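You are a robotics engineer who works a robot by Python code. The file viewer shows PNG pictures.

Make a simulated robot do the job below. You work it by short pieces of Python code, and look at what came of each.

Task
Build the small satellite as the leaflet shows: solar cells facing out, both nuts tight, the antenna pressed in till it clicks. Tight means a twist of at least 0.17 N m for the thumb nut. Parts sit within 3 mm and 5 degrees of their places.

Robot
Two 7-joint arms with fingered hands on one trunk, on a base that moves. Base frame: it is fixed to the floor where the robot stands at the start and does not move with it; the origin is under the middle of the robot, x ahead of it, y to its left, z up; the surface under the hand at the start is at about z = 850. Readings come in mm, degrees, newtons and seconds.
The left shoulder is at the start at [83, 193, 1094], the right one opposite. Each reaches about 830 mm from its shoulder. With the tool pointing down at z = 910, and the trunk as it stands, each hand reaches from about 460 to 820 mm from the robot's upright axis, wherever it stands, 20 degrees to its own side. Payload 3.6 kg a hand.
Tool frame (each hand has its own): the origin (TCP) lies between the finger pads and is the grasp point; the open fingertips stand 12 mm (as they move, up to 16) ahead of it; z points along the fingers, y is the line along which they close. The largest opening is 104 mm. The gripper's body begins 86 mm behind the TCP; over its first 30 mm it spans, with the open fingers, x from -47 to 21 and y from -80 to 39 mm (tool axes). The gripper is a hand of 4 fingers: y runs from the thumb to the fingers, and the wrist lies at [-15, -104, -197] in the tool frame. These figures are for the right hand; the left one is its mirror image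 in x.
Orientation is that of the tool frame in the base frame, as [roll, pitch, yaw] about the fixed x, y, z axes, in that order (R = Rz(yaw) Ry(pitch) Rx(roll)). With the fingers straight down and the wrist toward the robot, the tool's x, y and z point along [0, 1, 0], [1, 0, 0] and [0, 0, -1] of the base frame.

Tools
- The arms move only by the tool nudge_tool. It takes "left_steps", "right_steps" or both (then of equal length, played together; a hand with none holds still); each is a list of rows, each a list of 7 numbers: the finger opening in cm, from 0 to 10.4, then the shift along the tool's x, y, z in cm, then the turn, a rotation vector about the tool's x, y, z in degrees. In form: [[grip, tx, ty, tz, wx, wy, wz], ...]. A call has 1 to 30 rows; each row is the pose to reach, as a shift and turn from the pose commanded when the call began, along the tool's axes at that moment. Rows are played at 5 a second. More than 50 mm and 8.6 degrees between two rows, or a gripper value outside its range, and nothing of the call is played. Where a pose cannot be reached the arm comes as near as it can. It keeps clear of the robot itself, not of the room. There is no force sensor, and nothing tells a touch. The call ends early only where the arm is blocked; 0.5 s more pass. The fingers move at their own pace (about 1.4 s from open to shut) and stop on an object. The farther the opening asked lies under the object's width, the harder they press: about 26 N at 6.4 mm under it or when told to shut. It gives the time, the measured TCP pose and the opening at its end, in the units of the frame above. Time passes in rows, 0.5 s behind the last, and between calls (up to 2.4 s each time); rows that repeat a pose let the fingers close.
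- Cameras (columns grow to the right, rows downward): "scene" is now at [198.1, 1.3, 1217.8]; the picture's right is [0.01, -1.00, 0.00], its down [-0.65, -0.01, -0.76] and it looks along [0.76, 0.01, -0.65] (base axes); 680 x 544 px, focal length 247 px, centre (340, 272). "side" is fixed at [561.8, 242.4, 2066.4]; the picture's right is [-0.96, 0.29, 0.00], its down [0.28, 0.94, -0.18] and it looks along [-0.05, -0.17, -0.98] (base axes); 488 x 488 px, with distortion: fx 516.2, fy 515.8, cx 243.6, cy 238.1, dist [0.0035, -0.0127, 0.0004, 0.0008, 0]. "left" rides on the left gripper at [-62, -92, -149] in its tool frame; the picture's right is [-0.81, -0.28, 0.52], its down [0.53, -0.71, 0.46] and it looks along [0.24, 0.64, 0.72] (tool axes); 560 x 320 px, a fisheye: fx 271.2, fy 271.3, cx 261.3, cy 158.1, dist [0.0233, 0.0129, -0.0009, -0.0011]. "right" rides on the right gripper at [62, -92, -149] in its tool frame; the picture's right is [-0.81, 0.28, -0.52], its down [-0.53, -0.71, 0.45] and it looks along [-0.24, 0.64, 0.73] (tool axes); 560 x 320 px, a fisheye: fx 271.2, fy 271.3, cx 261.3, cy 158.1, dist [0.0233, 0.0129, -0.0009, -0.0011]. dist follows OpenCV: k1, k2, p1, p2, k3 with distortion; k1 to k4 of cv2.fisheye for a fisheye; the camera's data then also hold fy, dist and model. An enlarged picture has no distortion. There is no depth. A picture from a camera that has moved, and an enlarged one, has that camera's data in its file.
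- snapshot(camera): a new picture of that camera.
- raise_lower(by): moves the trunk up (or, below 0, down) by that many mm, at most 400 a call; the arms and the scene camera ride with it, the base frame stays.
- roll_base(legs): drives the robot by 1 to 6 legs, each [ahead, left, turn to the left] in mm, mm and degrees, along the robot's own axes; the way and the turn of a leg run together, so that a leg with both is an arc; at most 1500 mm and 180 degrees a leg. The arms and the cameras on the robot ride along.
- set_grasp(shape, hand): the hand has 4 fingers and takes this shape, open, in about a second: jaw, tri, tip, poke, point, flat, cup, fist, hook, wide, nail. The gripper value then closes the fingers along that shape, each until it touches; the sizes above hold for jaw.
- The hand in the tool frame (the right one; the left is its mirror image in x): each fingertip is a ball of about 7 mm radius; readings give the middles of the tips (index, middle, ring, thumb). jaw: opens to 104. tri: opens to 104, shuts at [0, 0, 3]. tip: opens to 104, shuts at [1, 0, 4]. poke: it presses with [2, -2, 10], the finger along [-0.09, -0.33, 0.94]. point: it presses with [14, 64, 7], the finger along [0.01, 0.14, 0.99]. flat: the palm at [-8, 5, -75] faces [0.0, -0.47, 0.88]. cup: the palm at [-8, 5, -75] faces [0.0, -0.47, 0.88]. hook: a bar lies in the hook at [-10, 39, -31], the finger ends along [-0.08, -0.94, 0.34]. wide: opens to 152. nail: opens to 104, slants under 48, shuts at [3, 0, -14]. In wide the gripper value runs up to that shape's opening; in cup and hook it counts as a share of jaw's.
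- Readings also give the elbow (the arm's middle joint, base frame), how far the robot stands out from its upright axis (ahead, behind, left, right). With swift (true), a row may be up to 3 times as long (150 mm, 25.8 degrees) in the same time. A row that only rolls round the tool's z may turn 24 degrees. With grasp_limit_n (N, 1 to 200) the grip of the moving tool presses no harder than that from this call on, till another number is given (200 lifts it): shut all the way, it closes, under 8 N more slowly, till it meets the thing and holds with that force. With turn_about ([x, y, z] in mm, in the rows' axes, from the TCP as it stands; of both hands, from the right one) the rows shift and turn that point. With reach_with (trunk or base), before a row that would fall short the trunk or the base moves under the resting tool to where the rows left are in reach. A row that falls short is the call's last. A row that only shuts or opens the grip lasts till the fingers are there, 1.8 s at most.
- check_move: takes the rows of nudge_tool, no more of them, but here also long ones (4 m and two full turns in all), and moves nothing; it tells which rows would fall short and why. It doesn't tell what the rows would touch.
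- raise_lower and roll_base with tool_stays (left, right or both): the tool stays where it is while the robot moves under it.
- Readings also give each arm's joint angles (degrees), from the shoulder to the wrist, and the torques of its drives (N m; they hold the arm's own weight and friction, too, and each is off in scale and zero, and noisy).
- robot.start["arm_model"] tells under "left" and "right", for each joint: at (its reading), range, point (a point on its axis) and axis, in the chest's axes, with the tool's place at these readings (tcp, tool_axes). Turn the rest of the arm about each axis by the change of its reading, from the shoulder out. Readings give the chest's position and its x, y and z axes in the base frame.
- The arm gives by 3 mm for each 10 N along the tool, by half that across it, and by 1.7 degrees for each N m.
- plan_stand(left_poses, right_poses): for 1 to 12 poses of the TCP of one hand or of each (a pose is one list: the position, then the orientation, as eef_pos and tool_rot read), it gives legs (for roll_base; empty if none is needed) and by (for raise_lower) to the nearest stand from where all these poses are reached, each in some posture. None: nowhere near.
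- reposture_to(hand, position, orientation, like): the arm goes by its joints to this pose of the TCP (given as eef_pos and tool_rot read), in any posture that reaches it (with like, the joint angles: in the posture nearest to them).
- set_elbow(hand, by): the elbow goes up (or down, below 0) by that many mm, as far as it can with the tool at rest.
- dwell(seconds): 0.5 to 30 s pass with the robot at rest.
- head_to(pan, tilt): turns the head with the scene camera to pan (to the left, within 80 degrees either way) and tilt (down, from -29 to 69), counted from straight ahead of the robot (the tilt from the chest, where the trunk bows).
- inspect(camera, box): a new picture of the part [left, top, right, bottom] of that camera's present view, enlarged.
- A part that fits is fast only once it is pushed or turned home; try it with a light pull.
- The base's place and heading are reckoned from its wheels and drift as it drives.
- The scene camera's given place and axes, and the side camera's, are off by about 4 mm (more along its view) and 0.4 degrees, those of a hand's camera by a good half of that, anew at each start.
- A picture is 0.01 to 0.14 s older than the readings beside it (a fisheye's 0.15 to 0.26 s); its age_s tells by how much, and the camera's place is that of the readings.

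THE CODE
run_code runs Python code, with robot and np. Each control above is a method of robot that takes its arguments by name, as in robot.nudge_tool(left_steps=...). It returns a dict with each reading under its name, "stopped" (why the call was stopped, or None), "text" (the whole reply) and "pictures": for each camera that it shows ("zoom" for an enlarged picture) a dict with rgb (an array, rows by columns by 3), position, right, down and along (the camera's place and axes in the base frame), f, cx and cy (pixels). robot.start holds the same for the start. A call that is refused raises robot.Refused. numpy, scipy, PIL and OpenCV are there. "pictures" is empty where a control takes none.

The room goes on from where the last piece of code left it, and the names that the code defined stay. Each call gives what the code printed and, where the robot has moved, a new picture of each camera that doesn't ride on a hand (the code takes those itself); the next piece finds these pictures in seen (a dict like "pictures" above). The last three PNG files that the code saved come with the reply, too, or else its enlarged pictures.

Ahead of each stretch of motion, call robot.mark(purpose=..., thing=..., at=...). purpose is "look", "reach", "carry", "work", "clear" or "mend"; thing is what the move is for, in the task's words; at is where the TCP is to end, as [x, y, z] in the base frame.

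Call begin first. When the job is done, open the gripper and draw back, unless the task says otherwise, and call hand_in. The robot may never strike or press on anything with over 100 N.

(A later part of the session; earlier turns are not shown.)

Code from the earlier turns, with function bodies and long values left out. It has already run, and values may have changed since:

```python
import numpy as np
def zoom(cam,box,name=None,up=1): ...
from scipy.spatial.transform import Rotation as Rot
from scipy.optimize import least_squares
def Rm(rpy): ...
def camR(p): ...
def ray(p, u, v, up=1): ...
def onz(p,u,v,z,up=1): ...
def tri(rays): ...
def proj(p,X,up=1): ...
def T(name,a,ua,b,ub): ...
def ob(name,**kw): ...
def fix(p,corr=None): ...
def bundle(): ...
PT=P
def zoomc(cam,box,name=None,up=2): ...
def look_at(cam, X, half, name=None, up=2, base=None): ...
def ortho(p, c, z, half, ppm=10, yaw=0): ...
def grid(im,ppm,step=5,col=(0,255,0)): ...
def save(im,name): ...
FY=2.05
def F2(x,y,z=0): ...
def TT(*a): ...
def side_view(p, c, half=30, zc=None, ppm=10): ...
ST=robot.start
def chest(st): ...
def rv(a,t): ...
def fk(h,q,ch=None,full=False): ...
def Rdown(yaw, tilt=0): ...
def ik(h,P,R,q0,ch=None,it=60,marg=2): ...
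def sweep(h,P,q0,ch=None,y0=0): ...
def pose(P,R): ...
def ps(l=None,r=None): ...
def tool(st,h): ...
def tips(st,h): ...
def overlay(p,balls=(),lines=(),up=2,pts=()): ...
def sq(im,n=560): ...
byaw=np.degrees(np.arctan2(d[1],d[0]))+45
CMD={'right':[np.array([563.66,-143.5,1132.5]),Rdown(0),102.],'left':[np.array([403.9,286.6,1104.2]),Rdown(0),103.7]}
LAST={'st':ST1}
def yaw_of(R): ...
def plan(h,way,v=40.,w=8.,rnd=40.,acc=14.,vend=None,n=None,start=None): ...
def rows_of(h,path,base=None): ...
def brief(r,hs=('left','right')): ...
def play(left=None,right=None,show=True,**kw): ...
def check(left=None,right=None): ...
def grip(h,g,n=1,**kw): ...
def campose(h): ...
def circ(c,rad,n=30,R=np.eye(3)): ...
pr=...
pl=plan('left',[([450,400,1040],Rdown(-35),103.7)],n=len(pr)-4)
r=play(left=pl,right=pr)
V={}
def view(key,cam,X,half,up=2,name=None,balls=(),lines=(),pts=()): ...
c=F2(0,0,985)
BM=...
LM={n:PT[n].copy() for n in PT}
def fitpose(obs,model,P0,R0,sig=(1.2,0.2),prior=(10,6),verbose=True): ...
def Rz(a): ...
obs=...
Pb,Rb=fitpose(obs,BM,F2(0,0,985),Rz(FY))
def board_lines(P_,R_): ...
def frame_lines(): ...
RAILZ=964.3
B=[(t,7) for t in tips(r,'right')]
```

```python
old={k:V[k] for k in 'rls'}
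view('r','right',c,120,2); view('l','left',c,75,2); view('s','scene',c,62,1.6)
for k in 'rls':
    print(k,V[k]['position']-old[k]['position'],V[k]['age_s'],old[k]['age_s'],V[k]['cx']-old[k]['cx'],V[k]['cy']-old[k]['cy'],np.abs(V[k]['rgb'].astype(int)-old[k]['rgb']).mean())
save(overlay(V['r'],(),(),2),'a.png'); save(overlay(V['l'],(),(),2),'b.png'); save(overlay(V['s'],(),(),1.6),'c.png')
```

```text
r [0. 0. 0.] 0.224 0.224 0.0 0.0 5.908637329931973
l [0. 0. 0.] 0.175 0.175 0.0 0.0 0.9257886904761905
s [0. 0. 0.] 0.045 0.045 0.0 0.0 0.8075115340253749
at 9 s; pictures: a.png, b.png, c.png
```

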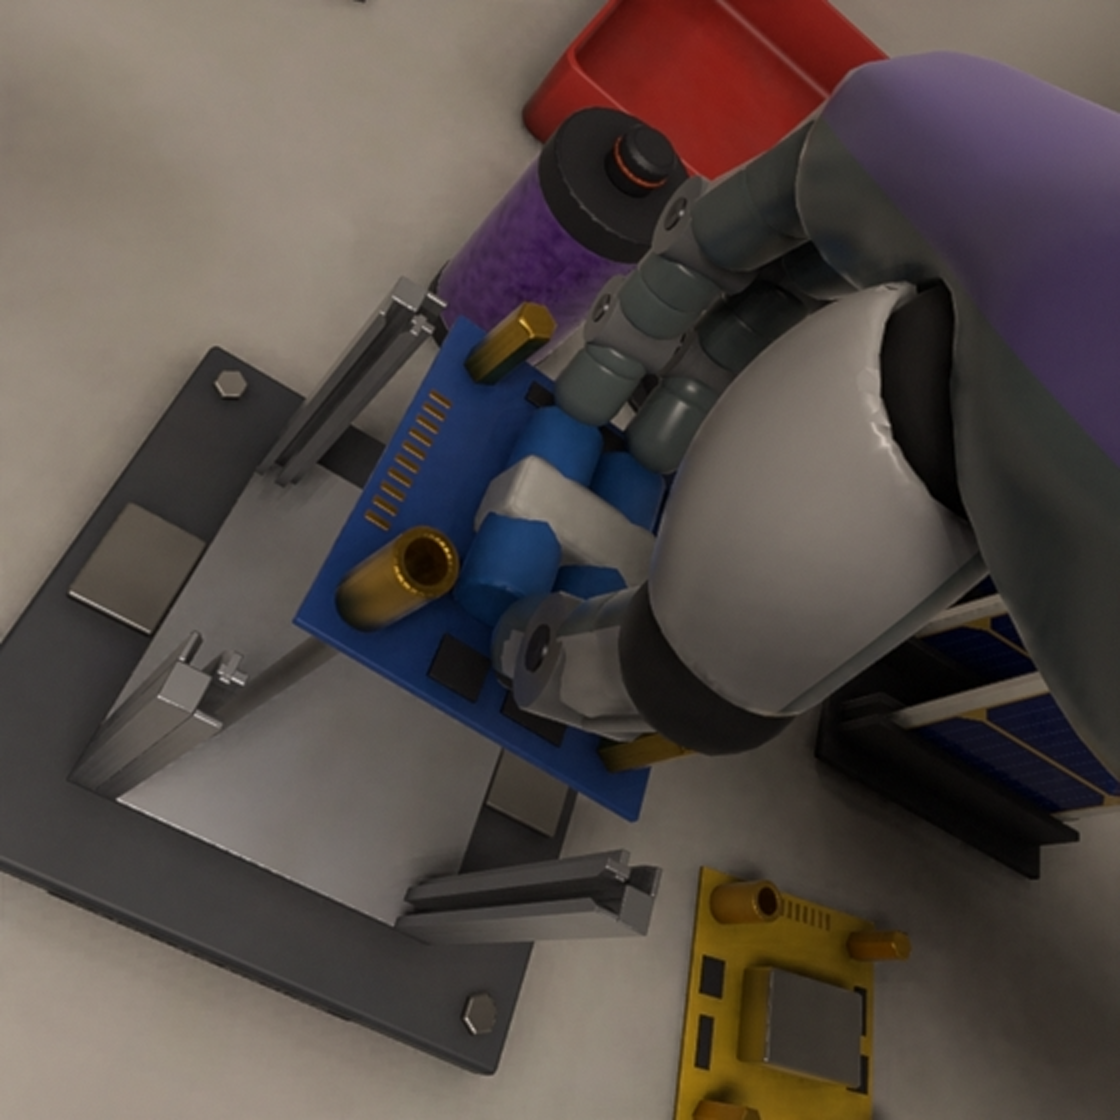

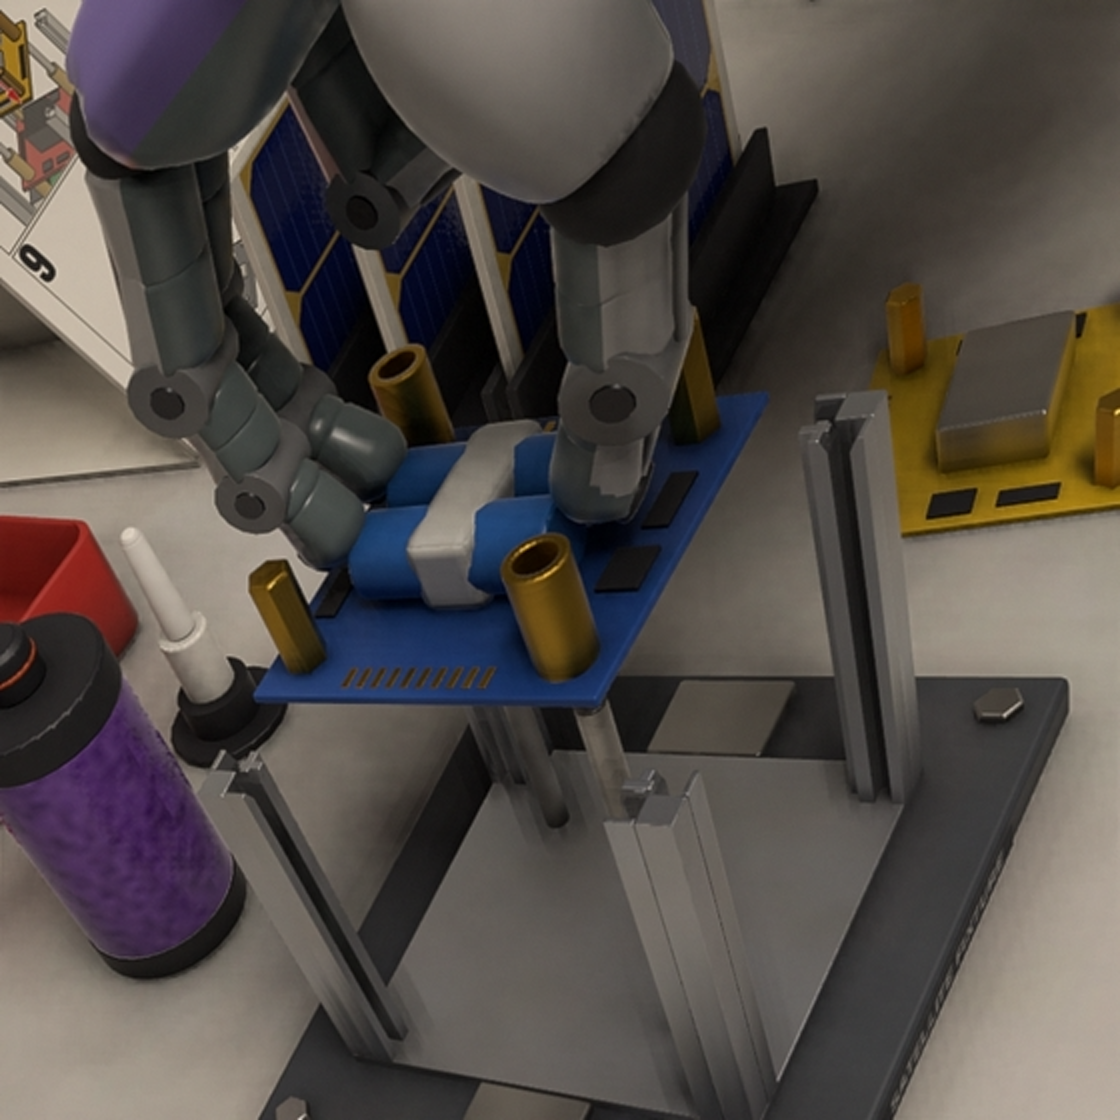

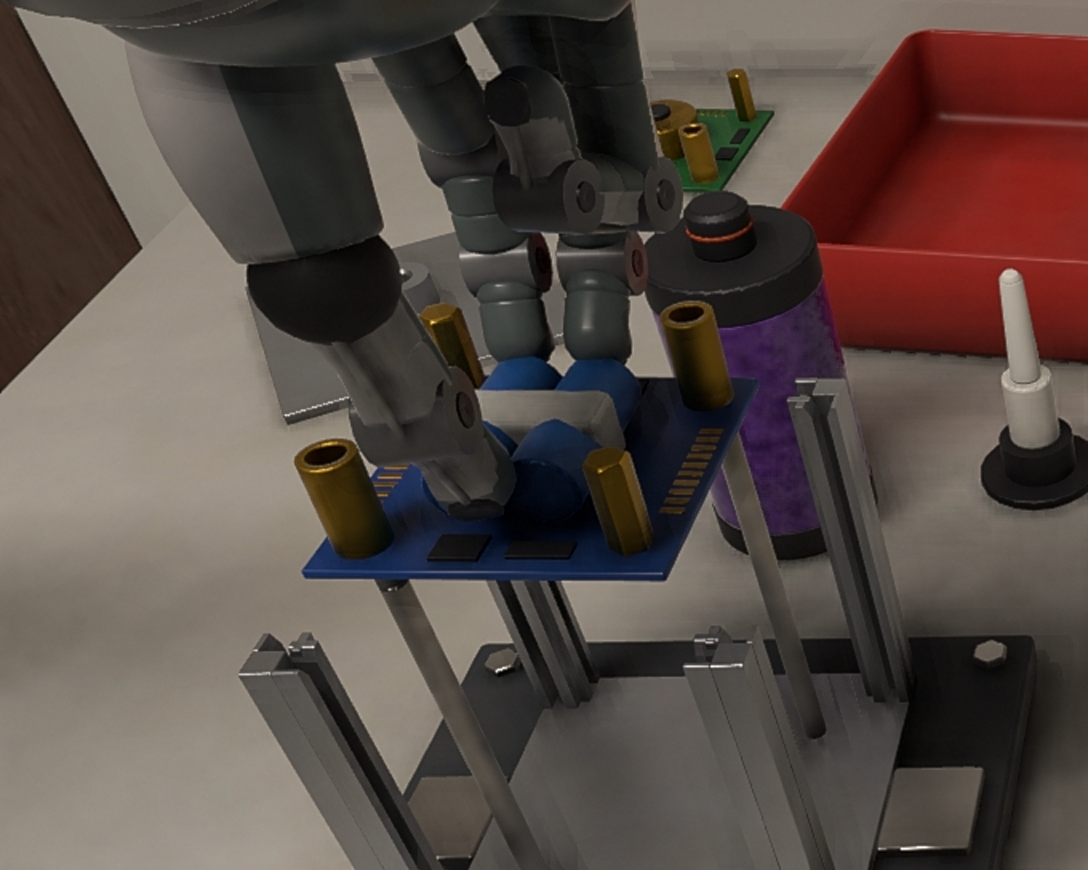

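```python
for ks in (['s'],['l'],['s','l']):
    Pb,Rb=fitpose({k:obs[k] for k in ks},BM,F2(0,0,980),Rz(FY),sig=(1.5,0.2))
    print('   tube bottoms - rods',Pb+Rb@np.array([-27,27,0])-LM['rodNL'],Pb+Rb@np.array([27,-27,0])-LM['rodFR'])
Pr,Rr=fitpose({'r':obs['r']},BM,F2(0,0,980),Rz(FY),sig=(4,0.3))
print('   tube bottoms - rods',Pr+Rr@np.array([-27,27,0])-LM['rodNL'],Pr+Rr@np.array([27,-27,0])-LM['rodFR'])
```

```text
pose [503.13 182.78 975.03] rpy [1.29 1.73 1.46] sd [1.29 0.83 1.   0.42 0.43 0.3 ] rms px 1.29
  view s shift(world) [-0.31 -0.96  0.15] rot [ 0.06 -0.07 -0.08]
  big: []
   tube bottoms - rods [-0.61  1.36  0.51] [-1.31  0.85 -2.39]
pose [502.99 183.09 977.8 ] rpy [1.35 1.62 1.23] sd [0.75 1.04 0.96 0.31 0.38 0.33] rms px 1.66
  view l shift(world) [-0.28  1.25  0.31] rot [-0.01 -0.06 -0.02]
  big: []
   tube bottoms - rods [-0.65  1.78  3.25] [-1.56  1.06  0.39]
pose [503.08 182.24 976.14] rpy [1.45 1.65 1.31] sd [0.28 0.22 0.31 0.24 0.27 0.2 ] rms px 2.44
  view s shift(world) [-0.21 -1.47  1.3 ] rot [-0.04 -0.08  0.01]
  view l shift(world) [ 0.34  0.34 -1.56] rot [ 0.02 -0.02 -0.05]
  big: [('s', 'railNL', array([-0.2,  3.5])), ('l', 'railNR', array([-2.9, -3.4])), ('l', 'railFL', array([-5.3, -2.7]))]
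   tube bottoms - rods [-0.59  0.89  1.66] [-1.43  0.25 -1.32]
pose [503.45 183.64 978.96] rpy [2.95 1.85 0.84] sd [0.46 0.35 0.8  0.44 0.43 0.25] rms px 0.97
  view r shift(world) [-0.07  1.72  6.39] rot [-0.05 -0.02 -0.08]
  big: []
   tube bottoms - rods [0.03 2.49 5.27] [-1.3   1.45  0.69]
at 9 s; pictures: none, as the robot has not moved
```

```python
def corrected(h,Pc,Rc,Pd,Rd,base=None):
    P0,R0,g=CMD[h] if base is None else base; D=Rd@Rc.T
    return (Pd+D@(P0-Pc),D@R0,g)
Pb=np.array([503.1,182.7,975.0]); Rb=Rm([1.4,1.65,1.4])
a=corrected('right',Pb,Rb,F2(0,0,975),Rz(FY))
b=(a[0]-[0,0,12],a[1],a[2])
path=[a]+plan('right',[b],v=4,acc=3,start=a)
r=play(right=path+[path[-1]])
view('s','scene',F2(0,0,975),50,1.6,'a.png',lines=board_lines(F2(0,0,963),Rz(FY)));
```

```text
EXTRA {"right joints allow a turn about the tool's z of": [30.0, -60.0]}
t 10.3 stopped: None | base [-1.7, -0.7, -0.0] chest [66.4, -0.0, 1103.0]
  right [502.7 180.1 988.9] yaw 2.7 err [-0.52 -0.73  0.89] [ 0.02 -0.07  0.  ] grip 35.1 
    tips [[7.6, 24.4, 3.9], [-9.2, 25.2, 3.9], [-24.1, -4.2, -65.8], [0.2, -23.7, 3.4]] 
    q [140.7, -7.3, -91.3, 85.2, -111.0, 89.0, -90.2] elbow [373.7, -125.0, 1187.0] 
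    tq [16.24, 2.15, 6.1, -1.61, -0.84, -0.16, 0.04]
at 10 s; pictures: scene, side, a.png
```

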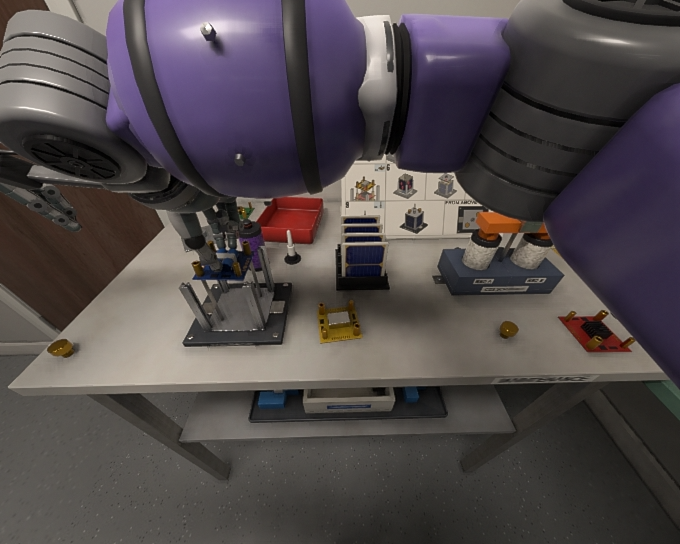

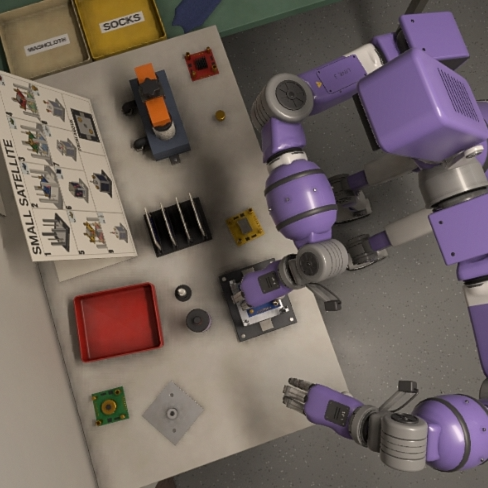

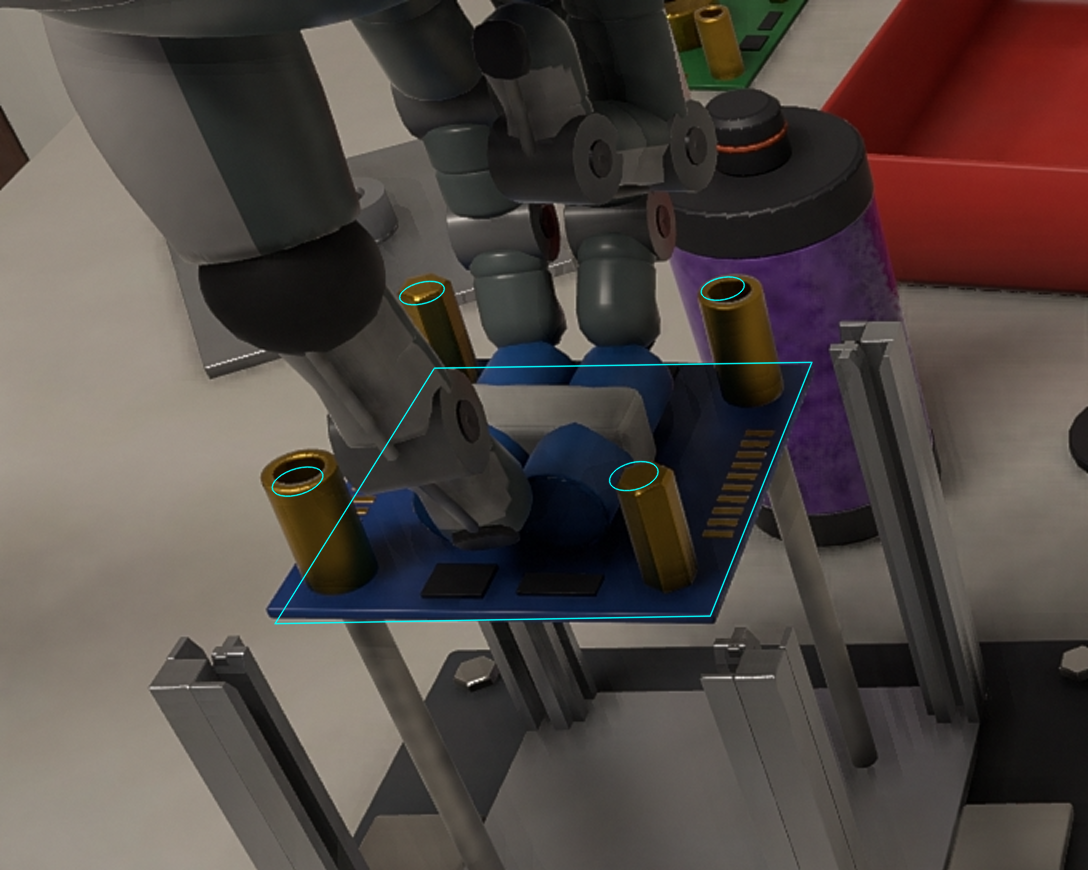

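```python
for uv in ((693,146),(598,158),(690,192),(590,203)):
    o,d=ray(V['s'],*uv,1.6); X=o+d*(145-o[1])/d[1]; print(X,X-CMD['right'][0])
P0,R0_,g=CMD['right']
path=plan('right',[(P0+[0,0.3,-42],R0_,30)],v=12,acc=6)
r=play(right=path+[path[-1]])
view('s','scene',F2(0,0,955),55,1.6,'a.png');
```

```text
[ 514.36  145.   1027.36] [ 11.14 -35.83  39.35]
[ 483.33  145.   1043.49] [-19.9  -35.83  55.48]
[ 508.53  145.   1022.26] [  5.31 -35.83  34.25]
[ 476.86  145.   1039.81] [-26.37 -35.83  51.8 ]
EXTRA {"right joints allow a turn about the tool's z of": [30.0, -60.0]}
t 12.0 stopped: None | base [-1.7, -0.7, -0.0] chest [66.3, -0.1, 1103.1]
  right [503.1 180.5 944.9] yaw 2.7 err [-0.12 -0.63 -1.11] [ 0.02 -0.07  0.  ] grip 35.1 
    tips [[7.6, 24.4, 3.9], [-8.7, 25.1, 3.4], [-24.1, -4.2, -65.8], [-0.4, -25.4, 3.5]] 
    q [135.0, -7.4, -93.2, 86.7, -116.5, 88.4, -87.8] elbow [381.6, -124.1, 1153.8] 
    tq [16.85, 1.19, 6.2, -1.32, -0.89, 0.08, 0.02]
at 12 s; pictures: scene, side, a.png
```

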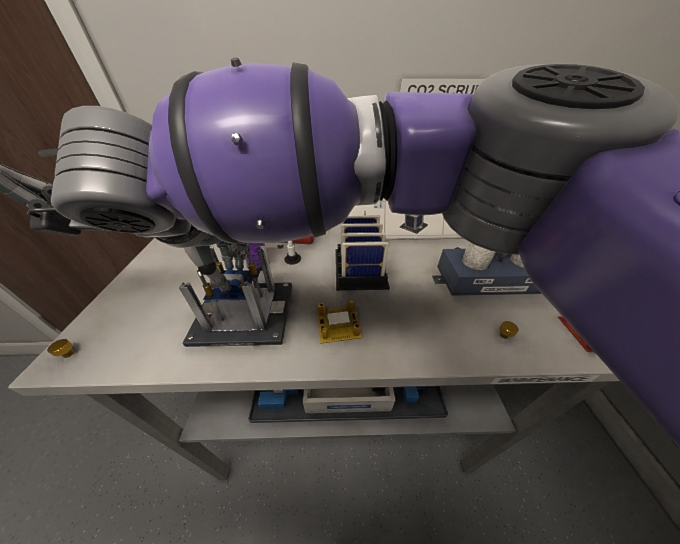

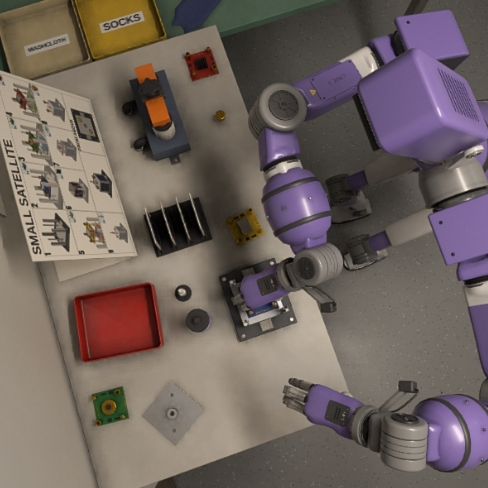

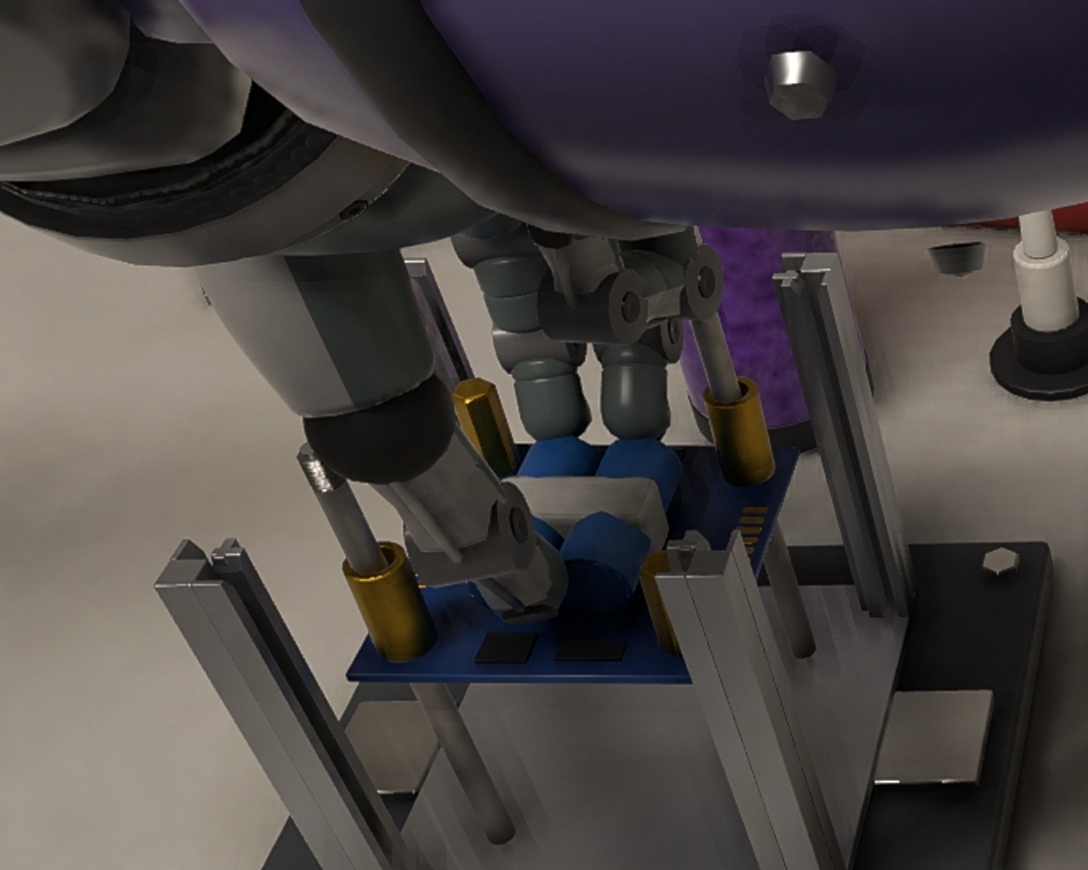

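```python
robot.mark(purpose='clear',thing='blue board',at=[420,-230,1080])
P0,R0_,g=CMD['right']
path=[(P0,R0_,46)]+plan('right',[(P0+[0,0,95],R0_,46),([470,40,1070],Rdown(0),46),([420,-230,1080],Rdown(0),42)],start=(P0,R0_,46))
r=play(right=path)
view('s','scene',F2(0,0,900),62,1.6,'a.png',lines=board_lines(F2(0,0,864),Rz(FY)));
```

```text
EXTRA {"right joints allow a turn about the tool's z of": [60.0, -40.0]}
t 16.6 stopped: None | base [-1.7, -0.7, -0.0] chest [65.9, 0.6, 1105.8]
  right [ 419.8 -231.  1080.4] yaw 0.1 err [-0.2 -1.   0.4] [ 0.2 -0.1  0.1] grip 42.4 
    tips [[9.3, 28.0, 4.4], [-8.9, 28.3, 4.2], [-24.8, -7.0, -54.5], [-0.3, -29.3, 3.0]] 
    q [144.4, 70.9, -71.3, 131.6, -91.1, 96.1, -120.3] elbow [197.6, -477.6, 1151.1] 
    tq [9.7, -4.51, 4.88, -2.32, -0.66, -0.38, 0.1]
at 17 s; pictures: scene, side, a.png
```

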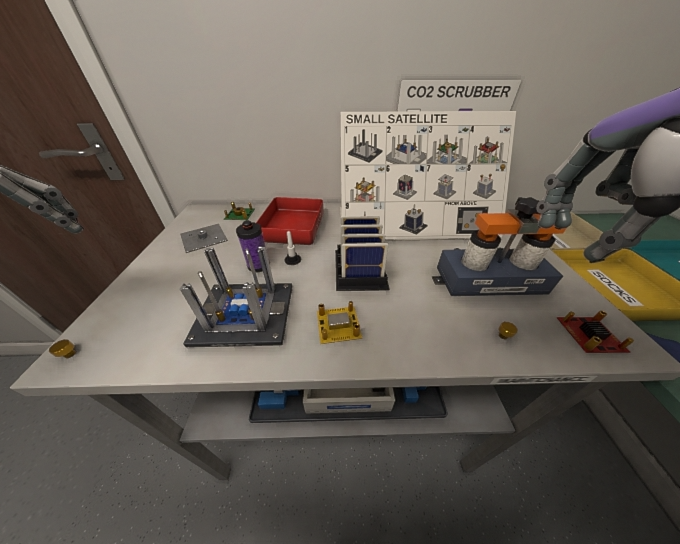

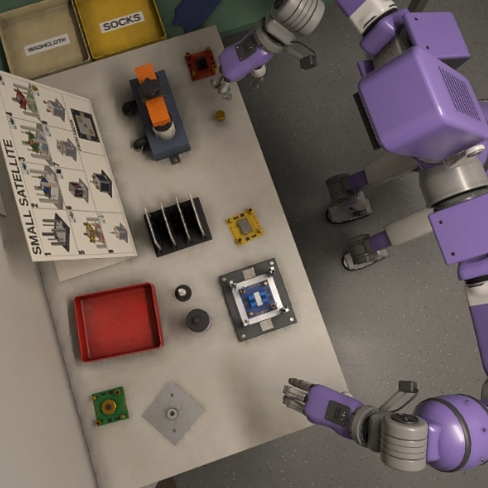

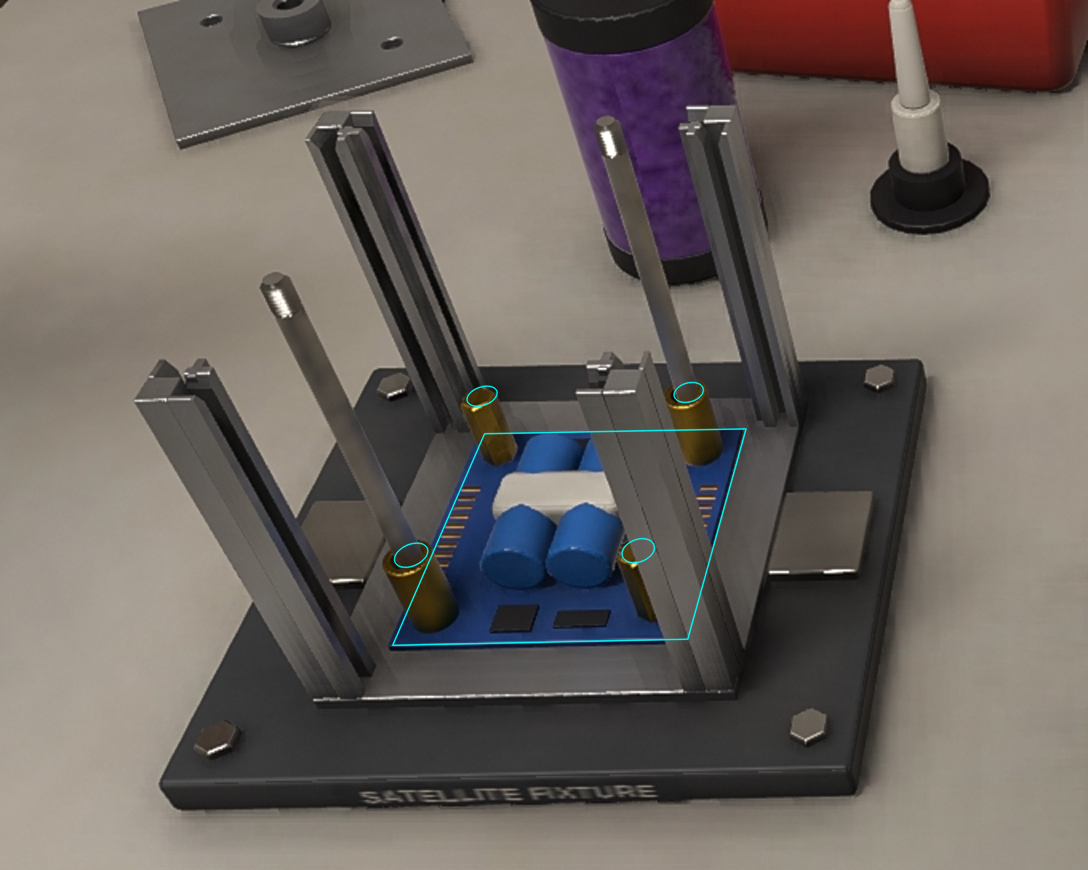

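```python
def chs(bx,by,hd=0,dz=0):
    pc,Rc=chest(ST); pc=pc-np.array([-1.7,-0.7,0]); return (Rz(hd)@pc+[bx,by,dz],Rz(hd)@Rc)
SEED={'left':[[87.9,86.8,-25.6,101.1,106.3,-84.1,-18.2],[138,25,-113,79,113,-113,-150],[156,12,-144,86,127,-92,150],[120,20,-70,60,90,-80,0]],
      'right':[[108.9,50.2,-73,125.5,-128.3,85.7,-113.3],[141,-7.1,-89.6,83.5,-109.1,89.2,-91.3]]}
def feas(h,P_,yaw,ch,marg=4):
    best=9
    for q0 in SEED[h]:
        if h=='left' and ((yaw<-120 and q0[6]>100) or (yaw>60 and q0[6]<-100)): continue
        q,e=ik(h,np.array(P_,float),Rdown(yaw),q0,ch,80,marg)
        if e==0: return 0,q
        best=min(best,e)
    return best,None
tests={'green':('left',[894,316,860],-3),'gUp':('left',[894,316,960],-3),'gPl':('left',[504,182,1010],-88),'gPl2':('left',[504,182,940],-88),
'red':('right',[465,-428,862],0),'rPl':('right',[504,182,1020],2),'yel':('left',[481,7,862],9),
'p1':('left',[585,-40,945],2),'p4':('left',[687,-37,945],2),'p4up':('left',[687,-37,1010],2),
'near':('left',[458,180,1075],2),'right':('left',[506,136,1075],92),'left':('left',[502,227,1075],-88),'far':('left',[550,183,1075],-178),'far2':('left',[550,183,970],-178),
'lid':('left',[761,370,865],-30),'nutL':('left',[417,440,868],0),'nutR':('right',[460,-276,868],0),'ant':('left',[667,118,880],0)}
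for bx,by,hd in ((0,0,0),(40,0,0),(80,0,0),(120,0,0),(160,0,0),(180,0,0),(200,0,0),(170,60,0),(150,100,0),(60,-60,0),(100,-60,0),(140,-60,0),(100,-100,0),(140,-100,0),(100,0,-15),(100,0,15),(160,0,15),(160,0,-15)):
    ch=chs(bx,by,hd); bad={}
    for n,(h,P_,y) in tests.items():
        e,q=feas(h,P_,y,ch)
        if e>0: bad[n]=round(e,2)
    print((bx,by,hd),bad)
```

```text
(0, 0, 0) {'green': 0.37, 'gUp': 0.37, 'right': 0.04, 'far': 0.15, 'far2': 0.02, 'lid': 0.14}
(40, 0, 0) {'green': 0.27, 'gUp': 0.29, 'right': 0.09, 'far': 0.09, 'lid': 0.0, 'nutR': 0.02}
(80, 0, 0) {'green': 0.15, 'gUp': 0.16, 'near': 0.0, 'right': 0.12, 'far': 0.06, 'nutR': 0.12}
(120, 0, 0) {'green': 0.0, 'gUp': 0.01, 'yel': 0.01, 'near': 0.08, 'right': 0.15, 'far': 0.04, 'nutR': 0.21}
(160, 0, 0) {'yel': 0.08, 'near': 0.15, 'right': 0.2, 'far': 0.02, 'nutR': 0.3}
(180, 0, 0) {'yel': 0.11, 'near': 0.18, 'right': 0.23, 'far': 0.0, 'nutR': 0.34}
(200, 0, 0) {'gPl2': 0.02, 'yel': 0.13, 'near': 0.2, 'right': 0.26, 'nutL': 0.04, 'nutR': 0.37}
(170, 60, 0) {'near': 0.13, 'right': 0.21, 'nutL': 0.13, 'nutR': 0.19}
(150, 100, 0) {'near': 0.06, 'right': 0.17, 'nutL': 0.22, 'nutR': 0.07}
(60, -60, 0) {'green': 0.29, 'gUp': 0.29, 'right': 0.14, 'far': 0.12, 'lid': 0.04, 'nutR': 0.13}
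(100, -60, 0) {'green': 0.16, 'gUp': 0.15, 'yel': 0.08, 'near': 0.02, 'right': 0.18, 'far': 0.12, 'nutR': 0.23}
(140, -60, 0) {'gUp': 0.0, 'red': 0.06, 'rPl': 0.01, 'yel': 0.17, 'near': 0.09, 'right': 0.21, 'far': 0.12, 'nutR': 0.34}
(100, -100, 0) {'green': 0.21, 'gUp': 0.2, 'red': 0.07, 'rPl': 0.23, 'yel': 0.13, 'right': 0.22, 'far': 0.17, 'nutR': 0.25}
(140, -100, 0) {'green': 0.07, 'gUp': 0.07, 'red': 0.15, 'rPl': 0.12, 'yel': 0.23, 'near': 0.06, 'right': 0.26, 'far': 0.18, 'nutR': 0.36}
(100, 0, -15) {'rPl': 0.05, 'yel': 0.12, 'near': 0.12, 'right': 0.3, 'far': 0.15, 'nutL': 0.06, 'nutR': 0.06}
(100, 0, 15) {'green': 0.25, 'gUp': 0.23, 'red': 0.01, 'right': 0.05, 'far': 0.07, 'nutR': 0.22}
(160, 0, 15) {'green': 0.04, 'gUp': 0.05, 'red': 0.04, 'near': 0.05, 'right': 0.08, 'far': 0.0, 'nutR': 0.31}
(160, 0, -15) {'gPl2': 0.01, 'rPl': 0.05, 'yel': 0.21, 'near': 0.21, 'right': 0.03, 'far': 0.11, 'nutR': 0.21}
at 17 s; pictures: none, as the robot has not moved
```

```python
def ps2(bx,by,l=None,r=None):
    kw={}
    sh=np.array([bx,by,0])
    if l: kw['left_poses']=[pose(np.array(p)-sh,Rdown(y)) for p,y in l]
    if r: kw['right_poses']=[pose(np.array(p)-sh,Rdown(y)) for p,y in r]
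    try:
        o=robot.plan_stand(**kw); return o['text'].replace('\n',' ')
    except Exception as e: return 'ERR '+str(e)
pan=[([585,-40,945],2),([687,-37,945],2),([687,-37,1010],2),([458,180,1075],2),([506,136,1075],92),([502,227,1075],-88),([550,183,1075],-178),([550,183,970],-178)]
for bx,by in ((160,0),(120,0),(80,0),(160,60)):
    print(bx,by,ps2(bx,by,l=pan))
for bx,by in ((160,0),(150,40)):
    ch=chs(bx,by)
    for h,P_,y in (('left',[481,7,862],-81),('left',[481,7,862],99),('right',[481,7,862],-81),('right',[481,7,862],9),('right',[504,182,1010],2),('right',[504,182,1010],92),('left',[504,182,1010],2),('right',[506,136,1075],92),('right',[458,180,1075],2),('right',[585,-40,945],2),('right',[460,-276,868],-40),('right',[460,-276,868],-80),('right',[465,-428,862],0),('left',[894,316,862],-3)):
        print(bx,by,h,P_,y,feas(h,P_,y,ch))
```

```text
160 0 legs: [[0.0, -150.0, 0.0]] by: 0.0
120 0 legs: [[0.0, -75.0, 0.0]] by: 0.0
80 0 legs: [[75.0, -150.0, 0.0]] by: 0.0
160 60 legs: [[0.0, -225.0, 0.0]] by: 0.0
160 0 left [481, 7, 862] -81 (0.027774324506659488, None)
160 0 left [481, 7, 862] 99 (0.17642750561654783, None)
160 0 right [481, 7, 862] -81 (0, array([ 133.56,   -2.39, -103.77,  116.95,  -75.15,  107.84,   18.6 ]))
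160 0 right [481, 7, 862] 9 (0.12107565854171896, None)
160 0 right [504, 182, 1010] 2 (0, array([ 140.39,  -12.49,  -78.54,  107.23, -105.11,  109.01,  -66.6 ]))
160 0 right [504, 182, 1010] 92 (0.005936110720958952, None)
160 0 left [504, 182, 1010] 2 (0.1864690645819085, None)
160 0 right [506, 136, 1075] 92 (0.012206769760746645, None)
160 0 right [458, 180, 1075] 2 (0, array([152.77, -13.94, -71.28, 105.49, -92.12, 110.45, -63.82]))
160 0 right [585, -40, 945] 2 (0, array([ 115.25,   32.34,  -71.07,  136.97, -122.11,  109.22,  -89.31]))
160 0 right [460, -276, 868] -40 (0.36006794078238813, None)
160 0 right [460, -276, 868] -80 (0.2041525728005489, None)
160 0 right [465, -428, 862] 0 (0, array([  92.13,  128.44,  -83.12,  136.12, -100.74,   27.99, -163.06]))
160 0 left [894, 316, 862] -3 (0, array([100.94,  33.17, -43.58,  52.16,  51.27, -66.14,   4.34]))
150 40 left [481, 7, 862] -81 (0, array([ 84.71,  30.65, -59.69, 136.96,  64.72, -81.94,  10.55]))
150 40 left [481, 7, 862] 99 (0.1726774253949252, None)
150 40 right [481, 7, 862] -81 (0, array([ 134.08,    5.29, -105.15,  122.99,  -77.56,  107.74,   16.93]))
150 40 right [481, 7, 862] 9 (0.1825462840178631, None)
150 40 right [504, 182, 1010] 2 (0, array([ 140.23,   -4.91,  -78.63,  114.78, -103.8 ,  108.49,  -66.37]))
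150 40 right [504, 182, 1010] 92 (0.10358846544878529, None)
150 40 left [504, 182, 1010] 2 (0.15310364053051564, None)
150 40 right [506, 136, 1075] 92 (0.0921666706295232, None)
150 40 right [458, 180, 1075] 2 (0, array([151.42,  -6.68, -70.79, 113.26, -90.66, 110.8 , -63.33]))
150 40 right [585, -40, 945] 2 (0, array([ 114.72,   41.7 ,  -69.72,  138.61, -121.17,  104.24,  -95.08]))
150 40 right [460, -276, 868] -40 (0.2980364523205404, None)
150 40 right [460, -276, 868] -80 (0.1763822414013628, None)
150 40 right [465, -428, 862] 0 (0.02992535171650758, None)
150 40 left [894, 316, 862] -3 (0, array([102.1 ,  28.98, -45.3 ,  51.44,  48.53, -66.26,   8.41]))
at 17 s; pictures: scene, side
```

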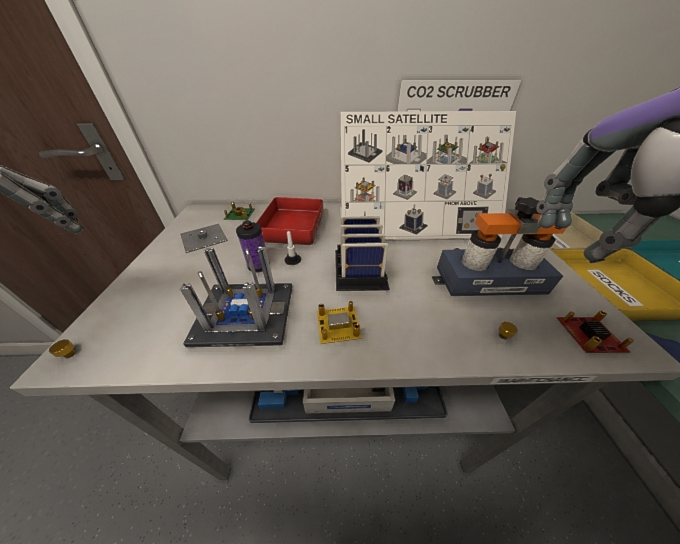

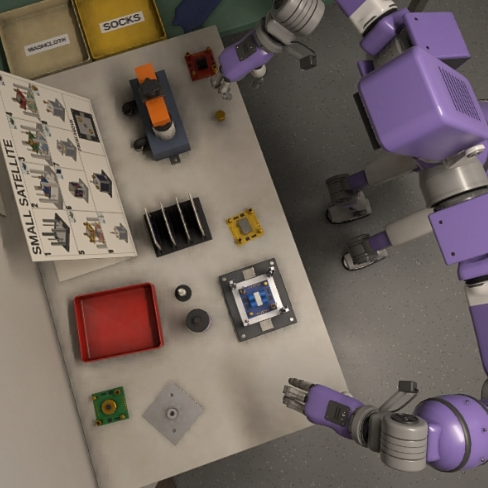

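```python
gc=(PT['gT1']+PT['gT2']+PT['gH1']+PT['gH2'])/4; d=PT['gT1']-PT['gT2']; gyaw=np.degrees(np.arctan2(d[1],d[0]))-45; print(gc,gyaw)
robot.mark(purpose='reach',thing='green board',at=[893,316,862])
r=robot.set_grasp(shape='tri',hand='left')
def rebase(r0,r1):
    # the commanded poses ride along with the base
    x0,y0,h0=r0['robot x, y, heading']; x1,y1,h1=r1['robot x, y, heading']; D=Rz(h1-h0)
    for h in CMD: CMD[h]=[D@(CMD[h][0]-[x0,y0,0])+[x1,y1,0],D@CMD[h][1],CMD[h][2]]
r0=r
r=robot.roll_base(legs=[[160,0,0]]); LAST['st']=r
rebase(r0,r); CMD['left'][2]=102.; brief(r); print(r['stands out'],r['chest axes'])
```

```text
[893.07 315.82 872.82] -2.5778191638729027
t 19.2 stopped: None | base [160.9, 1.9, 0.1] chest [226.4, -0.1, 1106.3]
  left [ 610.9  399.3 1040.7] yaw -35.1 err [-1.   -4.09  0.7 ] [ 0.14  0.02 -0.2 ] grip 102.1 
    tips [[-7.5, 57.4, 3.2], [8.9, 58.7, 3.6], [25.3, -7.2, -54.7], [-0.3, -60.4, 1.6]] 
    q [86.8, 87.1, -25.3, 101.2, 106.4, -83.4, -18.5] elbow [283.2, 504.1, 1100.5] 
    tq [6.91, 7.18, 7.75, 0.65, 0.22, 0.58, 0.05]
  right [ 579.8 -232.4 1080.4] yaw -0.0 err [-3.2  -5.74  0.4 ] [ 0.1  0.  -0.1] grip 42.4 
    tips [[9.3, 28.0, 4.4], [-8.9, 28.3, 4.2], [-24.8, -7.0, -54.5], [-0.3, -29.3, 3.0]] 
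    q [144.5, 70.8, -71.4, 131.5, -91.2, 96.2, -120.2] elbow [359.0, -478.2, 1149.2] 
    tq [9.73, -3.96, 5.11, -2.28, -0.6, -0.44, 0.07]
[523.0, 279.0, 583.0, 546.0] [[0.839, -0.0011, -0.5442], [0.0013, 1.0, 0.0], [0.5442, -0.0007, 0.839]]
at 19 s; pictures: scene, side
```

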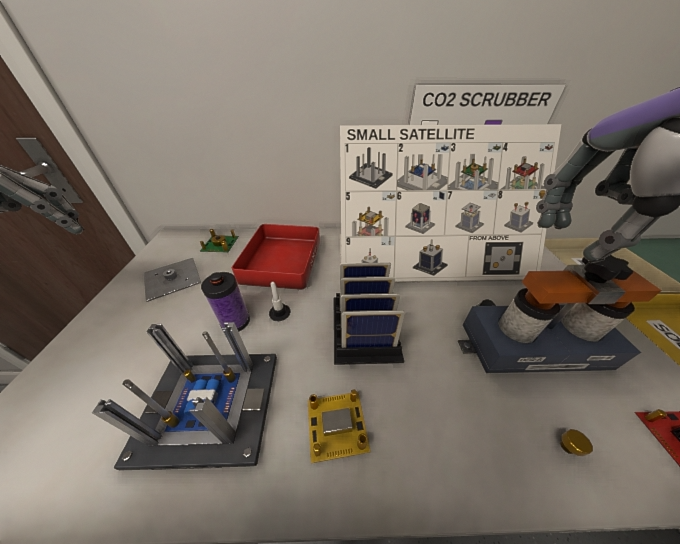

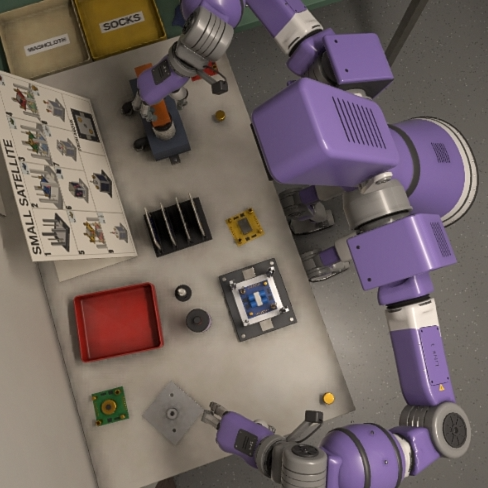

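```python
for h in CMD:
    p_,R_=tool(r,h); pf,Rf=fk(h,r[h+'_joint angles'],chest(r)); print(h,p_,pf)
    CMD[h][0]=(p_+pf)/2
V['s1']=zoomc('scene',[135,205,315,335],'a.png',1.6); V['s1']['up']=1.6
V['s2']=zoomc('scene',[85,310,385,480],'b.png',1.6); V['s2']['up']=1.6
for k,ns in (('s1',['gT1','gT2','gHub','lidB','lidH1','lidH2','antTip']),('s2',['boltNL','boltNR','boltFR','rodNL','rodFR','yT1','yT2'])):
    print(k,{n:proj(V[k],LM[n],1.6)[0].round() for n in ns})
```

```text
right [ 579.8 -232.4 1080.4] [ 580.41 -230.67 1080.77]
left [ 610.9  399.3 1040.7] [ 611.08  398.03 1041.1 ]
s1 {'gT1': array([457., 191.]), 'gT2': array([529., 267.]), 'gHub': array([497., 239.]), 'lidB': array([200., 449.]), 'lidH1': array([124., 464.]), 'lidH2': array([311., 492.]), 'antTip': array([827., 515.])}
s2 {'boltNL': array([146., 656.]), 'boltNR': array([585., 643.]), 'boltFR': array([658., 303.]), 'rodNL': array([143., 387.]), 'rodFR': array([431., 210.]), 'yT1': array([825., 448.]), 'yT2': array([1004.,  594.])}
at 19 s; pictures: a.png, b.png
```

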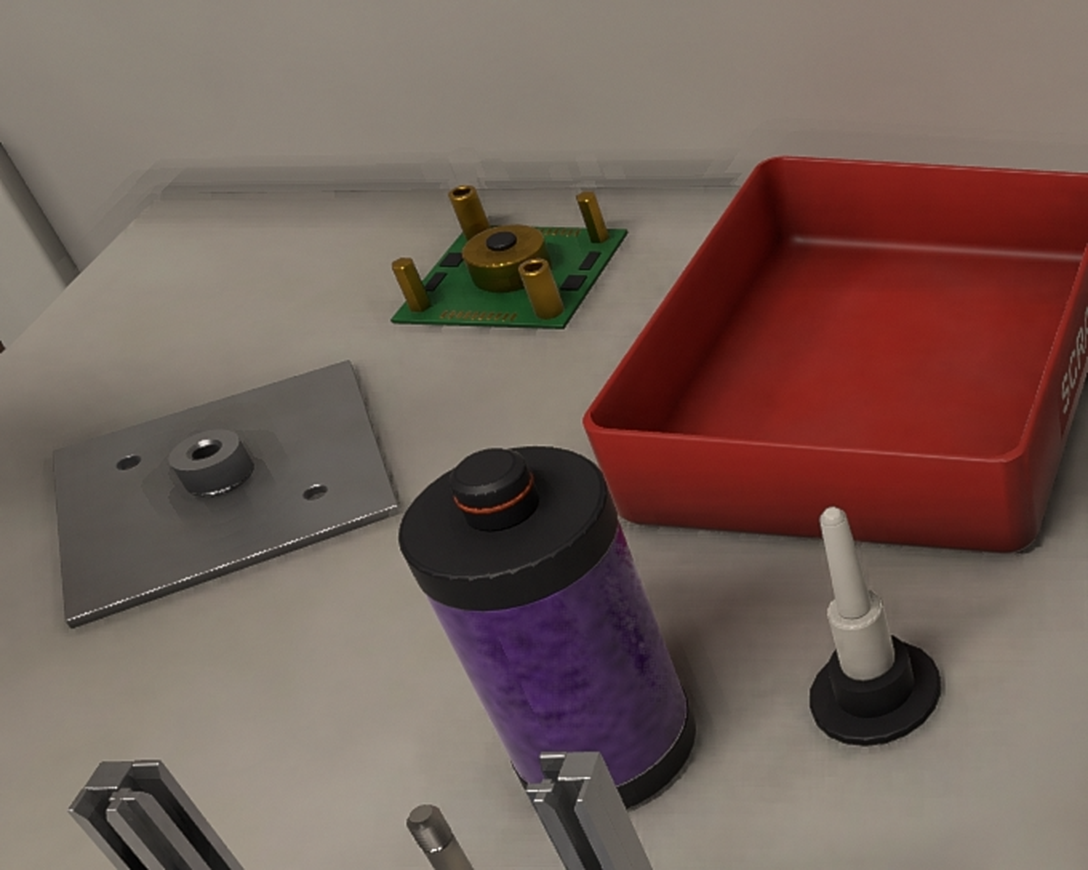

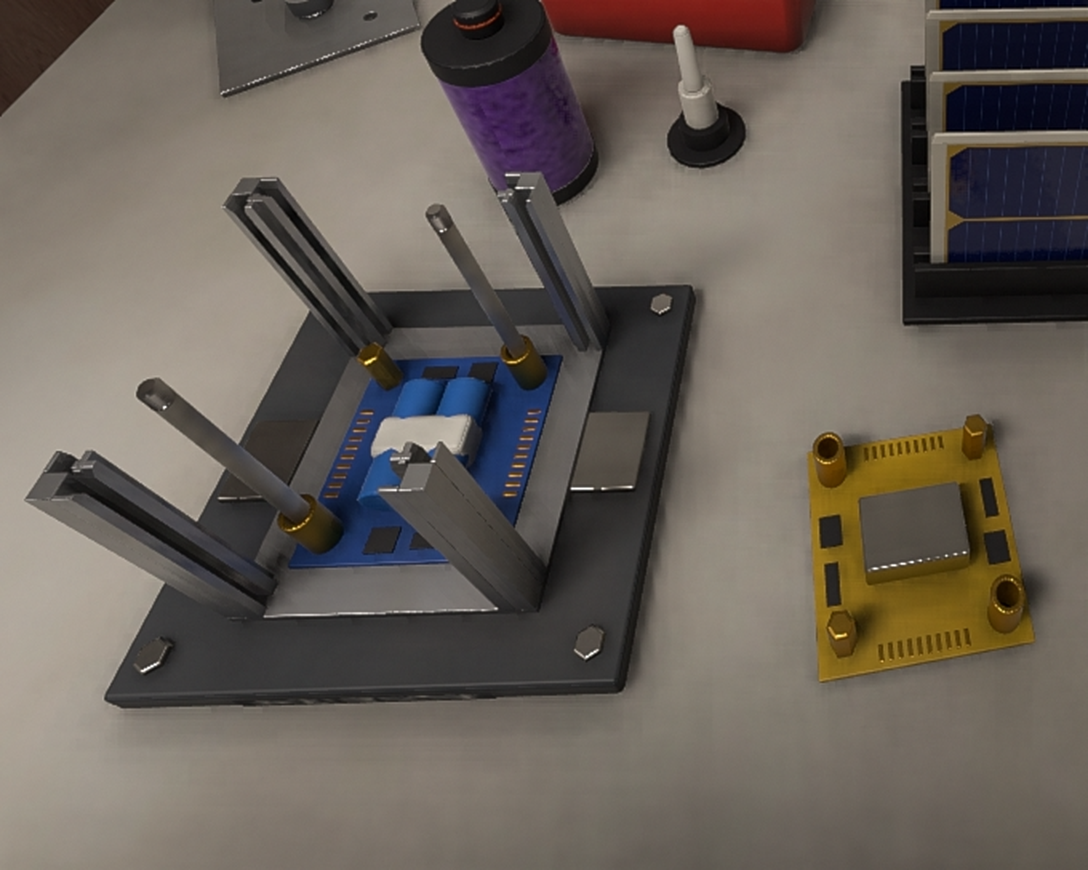

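```python
DR=[np.eye(3),np.zeros(3)]
def drift(p,D=None):
    D=DR if D is None else D
    if p['cam']=='side': return p
    q=dict(p); q['position']=D[0]@p['position']+D[1]
    for k in ('right','down','along'): q[k]=D[0]@p[k]
    return q
def zoomc(cam,box,name=None,up=2):
    p=zoom(cam,box,name,up); p['cam']=cam; p['up']=up; return drift(fix(p))
def tool(st,h): return DR[0]@np.array(st[h+'_eef_pos'])+DR[1],DR[0]@Rm(st[h+'_tool_rot'])
def fitdrift(obs,c=np.array([504.,182,900]),apply=True):
    def mk(x): R=Rz(x[2]); return [R,c-R@c+np.array([x[0],x[1],x[3]])]
    def res(x):
        D=mk(x); return np.r_[np.concatenate([proj(drift(V[k],D),LM[n],V[k]['up'])[0]-uv for k in obs for n,uv in obs[k].items()])/1.5,x[3]/0.7]
    s=least_squares(res,np.zeros(4),loss='soft_l1'); print('drift step',s.x,'res px',(s.fun[:-1]*1.5).round(1))
    if apply:
        D=mk(s.x); DR[0],DR[1]=D[0]@DR[0],D[0]@DR[1]+D[1]
        for h in CMD: CMD[h]=[D[0]@CMD[h][0]+D[1],D[0]@CMD[h][1],CMD[h][2]]
fitdrift({'s1':{'gT1':(461,190),'gT2':(534,266),'gHub':(501,238),'lidB':(205,448),'lidH1':(128,462),'lidH2':(315,491),'antTip':(833,513)},
 's2':{'boltNL':(151,655),'boltNR':(589,642),'boltFR':(661,302),'rodNL':(148,386),'rodFR':(434,210),'yT1':(828,446),'yT2':(1008,593)}})
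def hold(path,n=1): return list(path)+[path[-1]]*n
path=plan('left',[([830,330,1000],Rdown(gyaw-5),60),([gc[0],gc[1],950],Rdown(gyaw),48),([gc[0],gc[1],896],Rdown(gyaw),48)])
check(left=path+plan('left',[([gc[0],gc[1],861],Rdown(gyaw),48)],start=path[-1]))
```

```text
drift step [-0.24  1.33  0.06 -0.28] res px [ 0.5  0.4 -0.8 -0.5 -0.1  0.4 -0.6 -0.   0.4  0.2  0.3  0.  -1.1  0.5 -0.6 -0.3 -0.1 -0.3  0.3  0.4  0.3 -0.3  1.  -1.4  0.3  1.1  0.1  0.2]
every row is in reach
left fingertips at the last pose, as now bent (base frame): [[950.0, 302.0, 858.0], [952.0, 319.0, 857.0], [887.0, 338.0, 916.0], [833.0, 316.0, 859.0]]
at 19 s; pictures: scene, side
```

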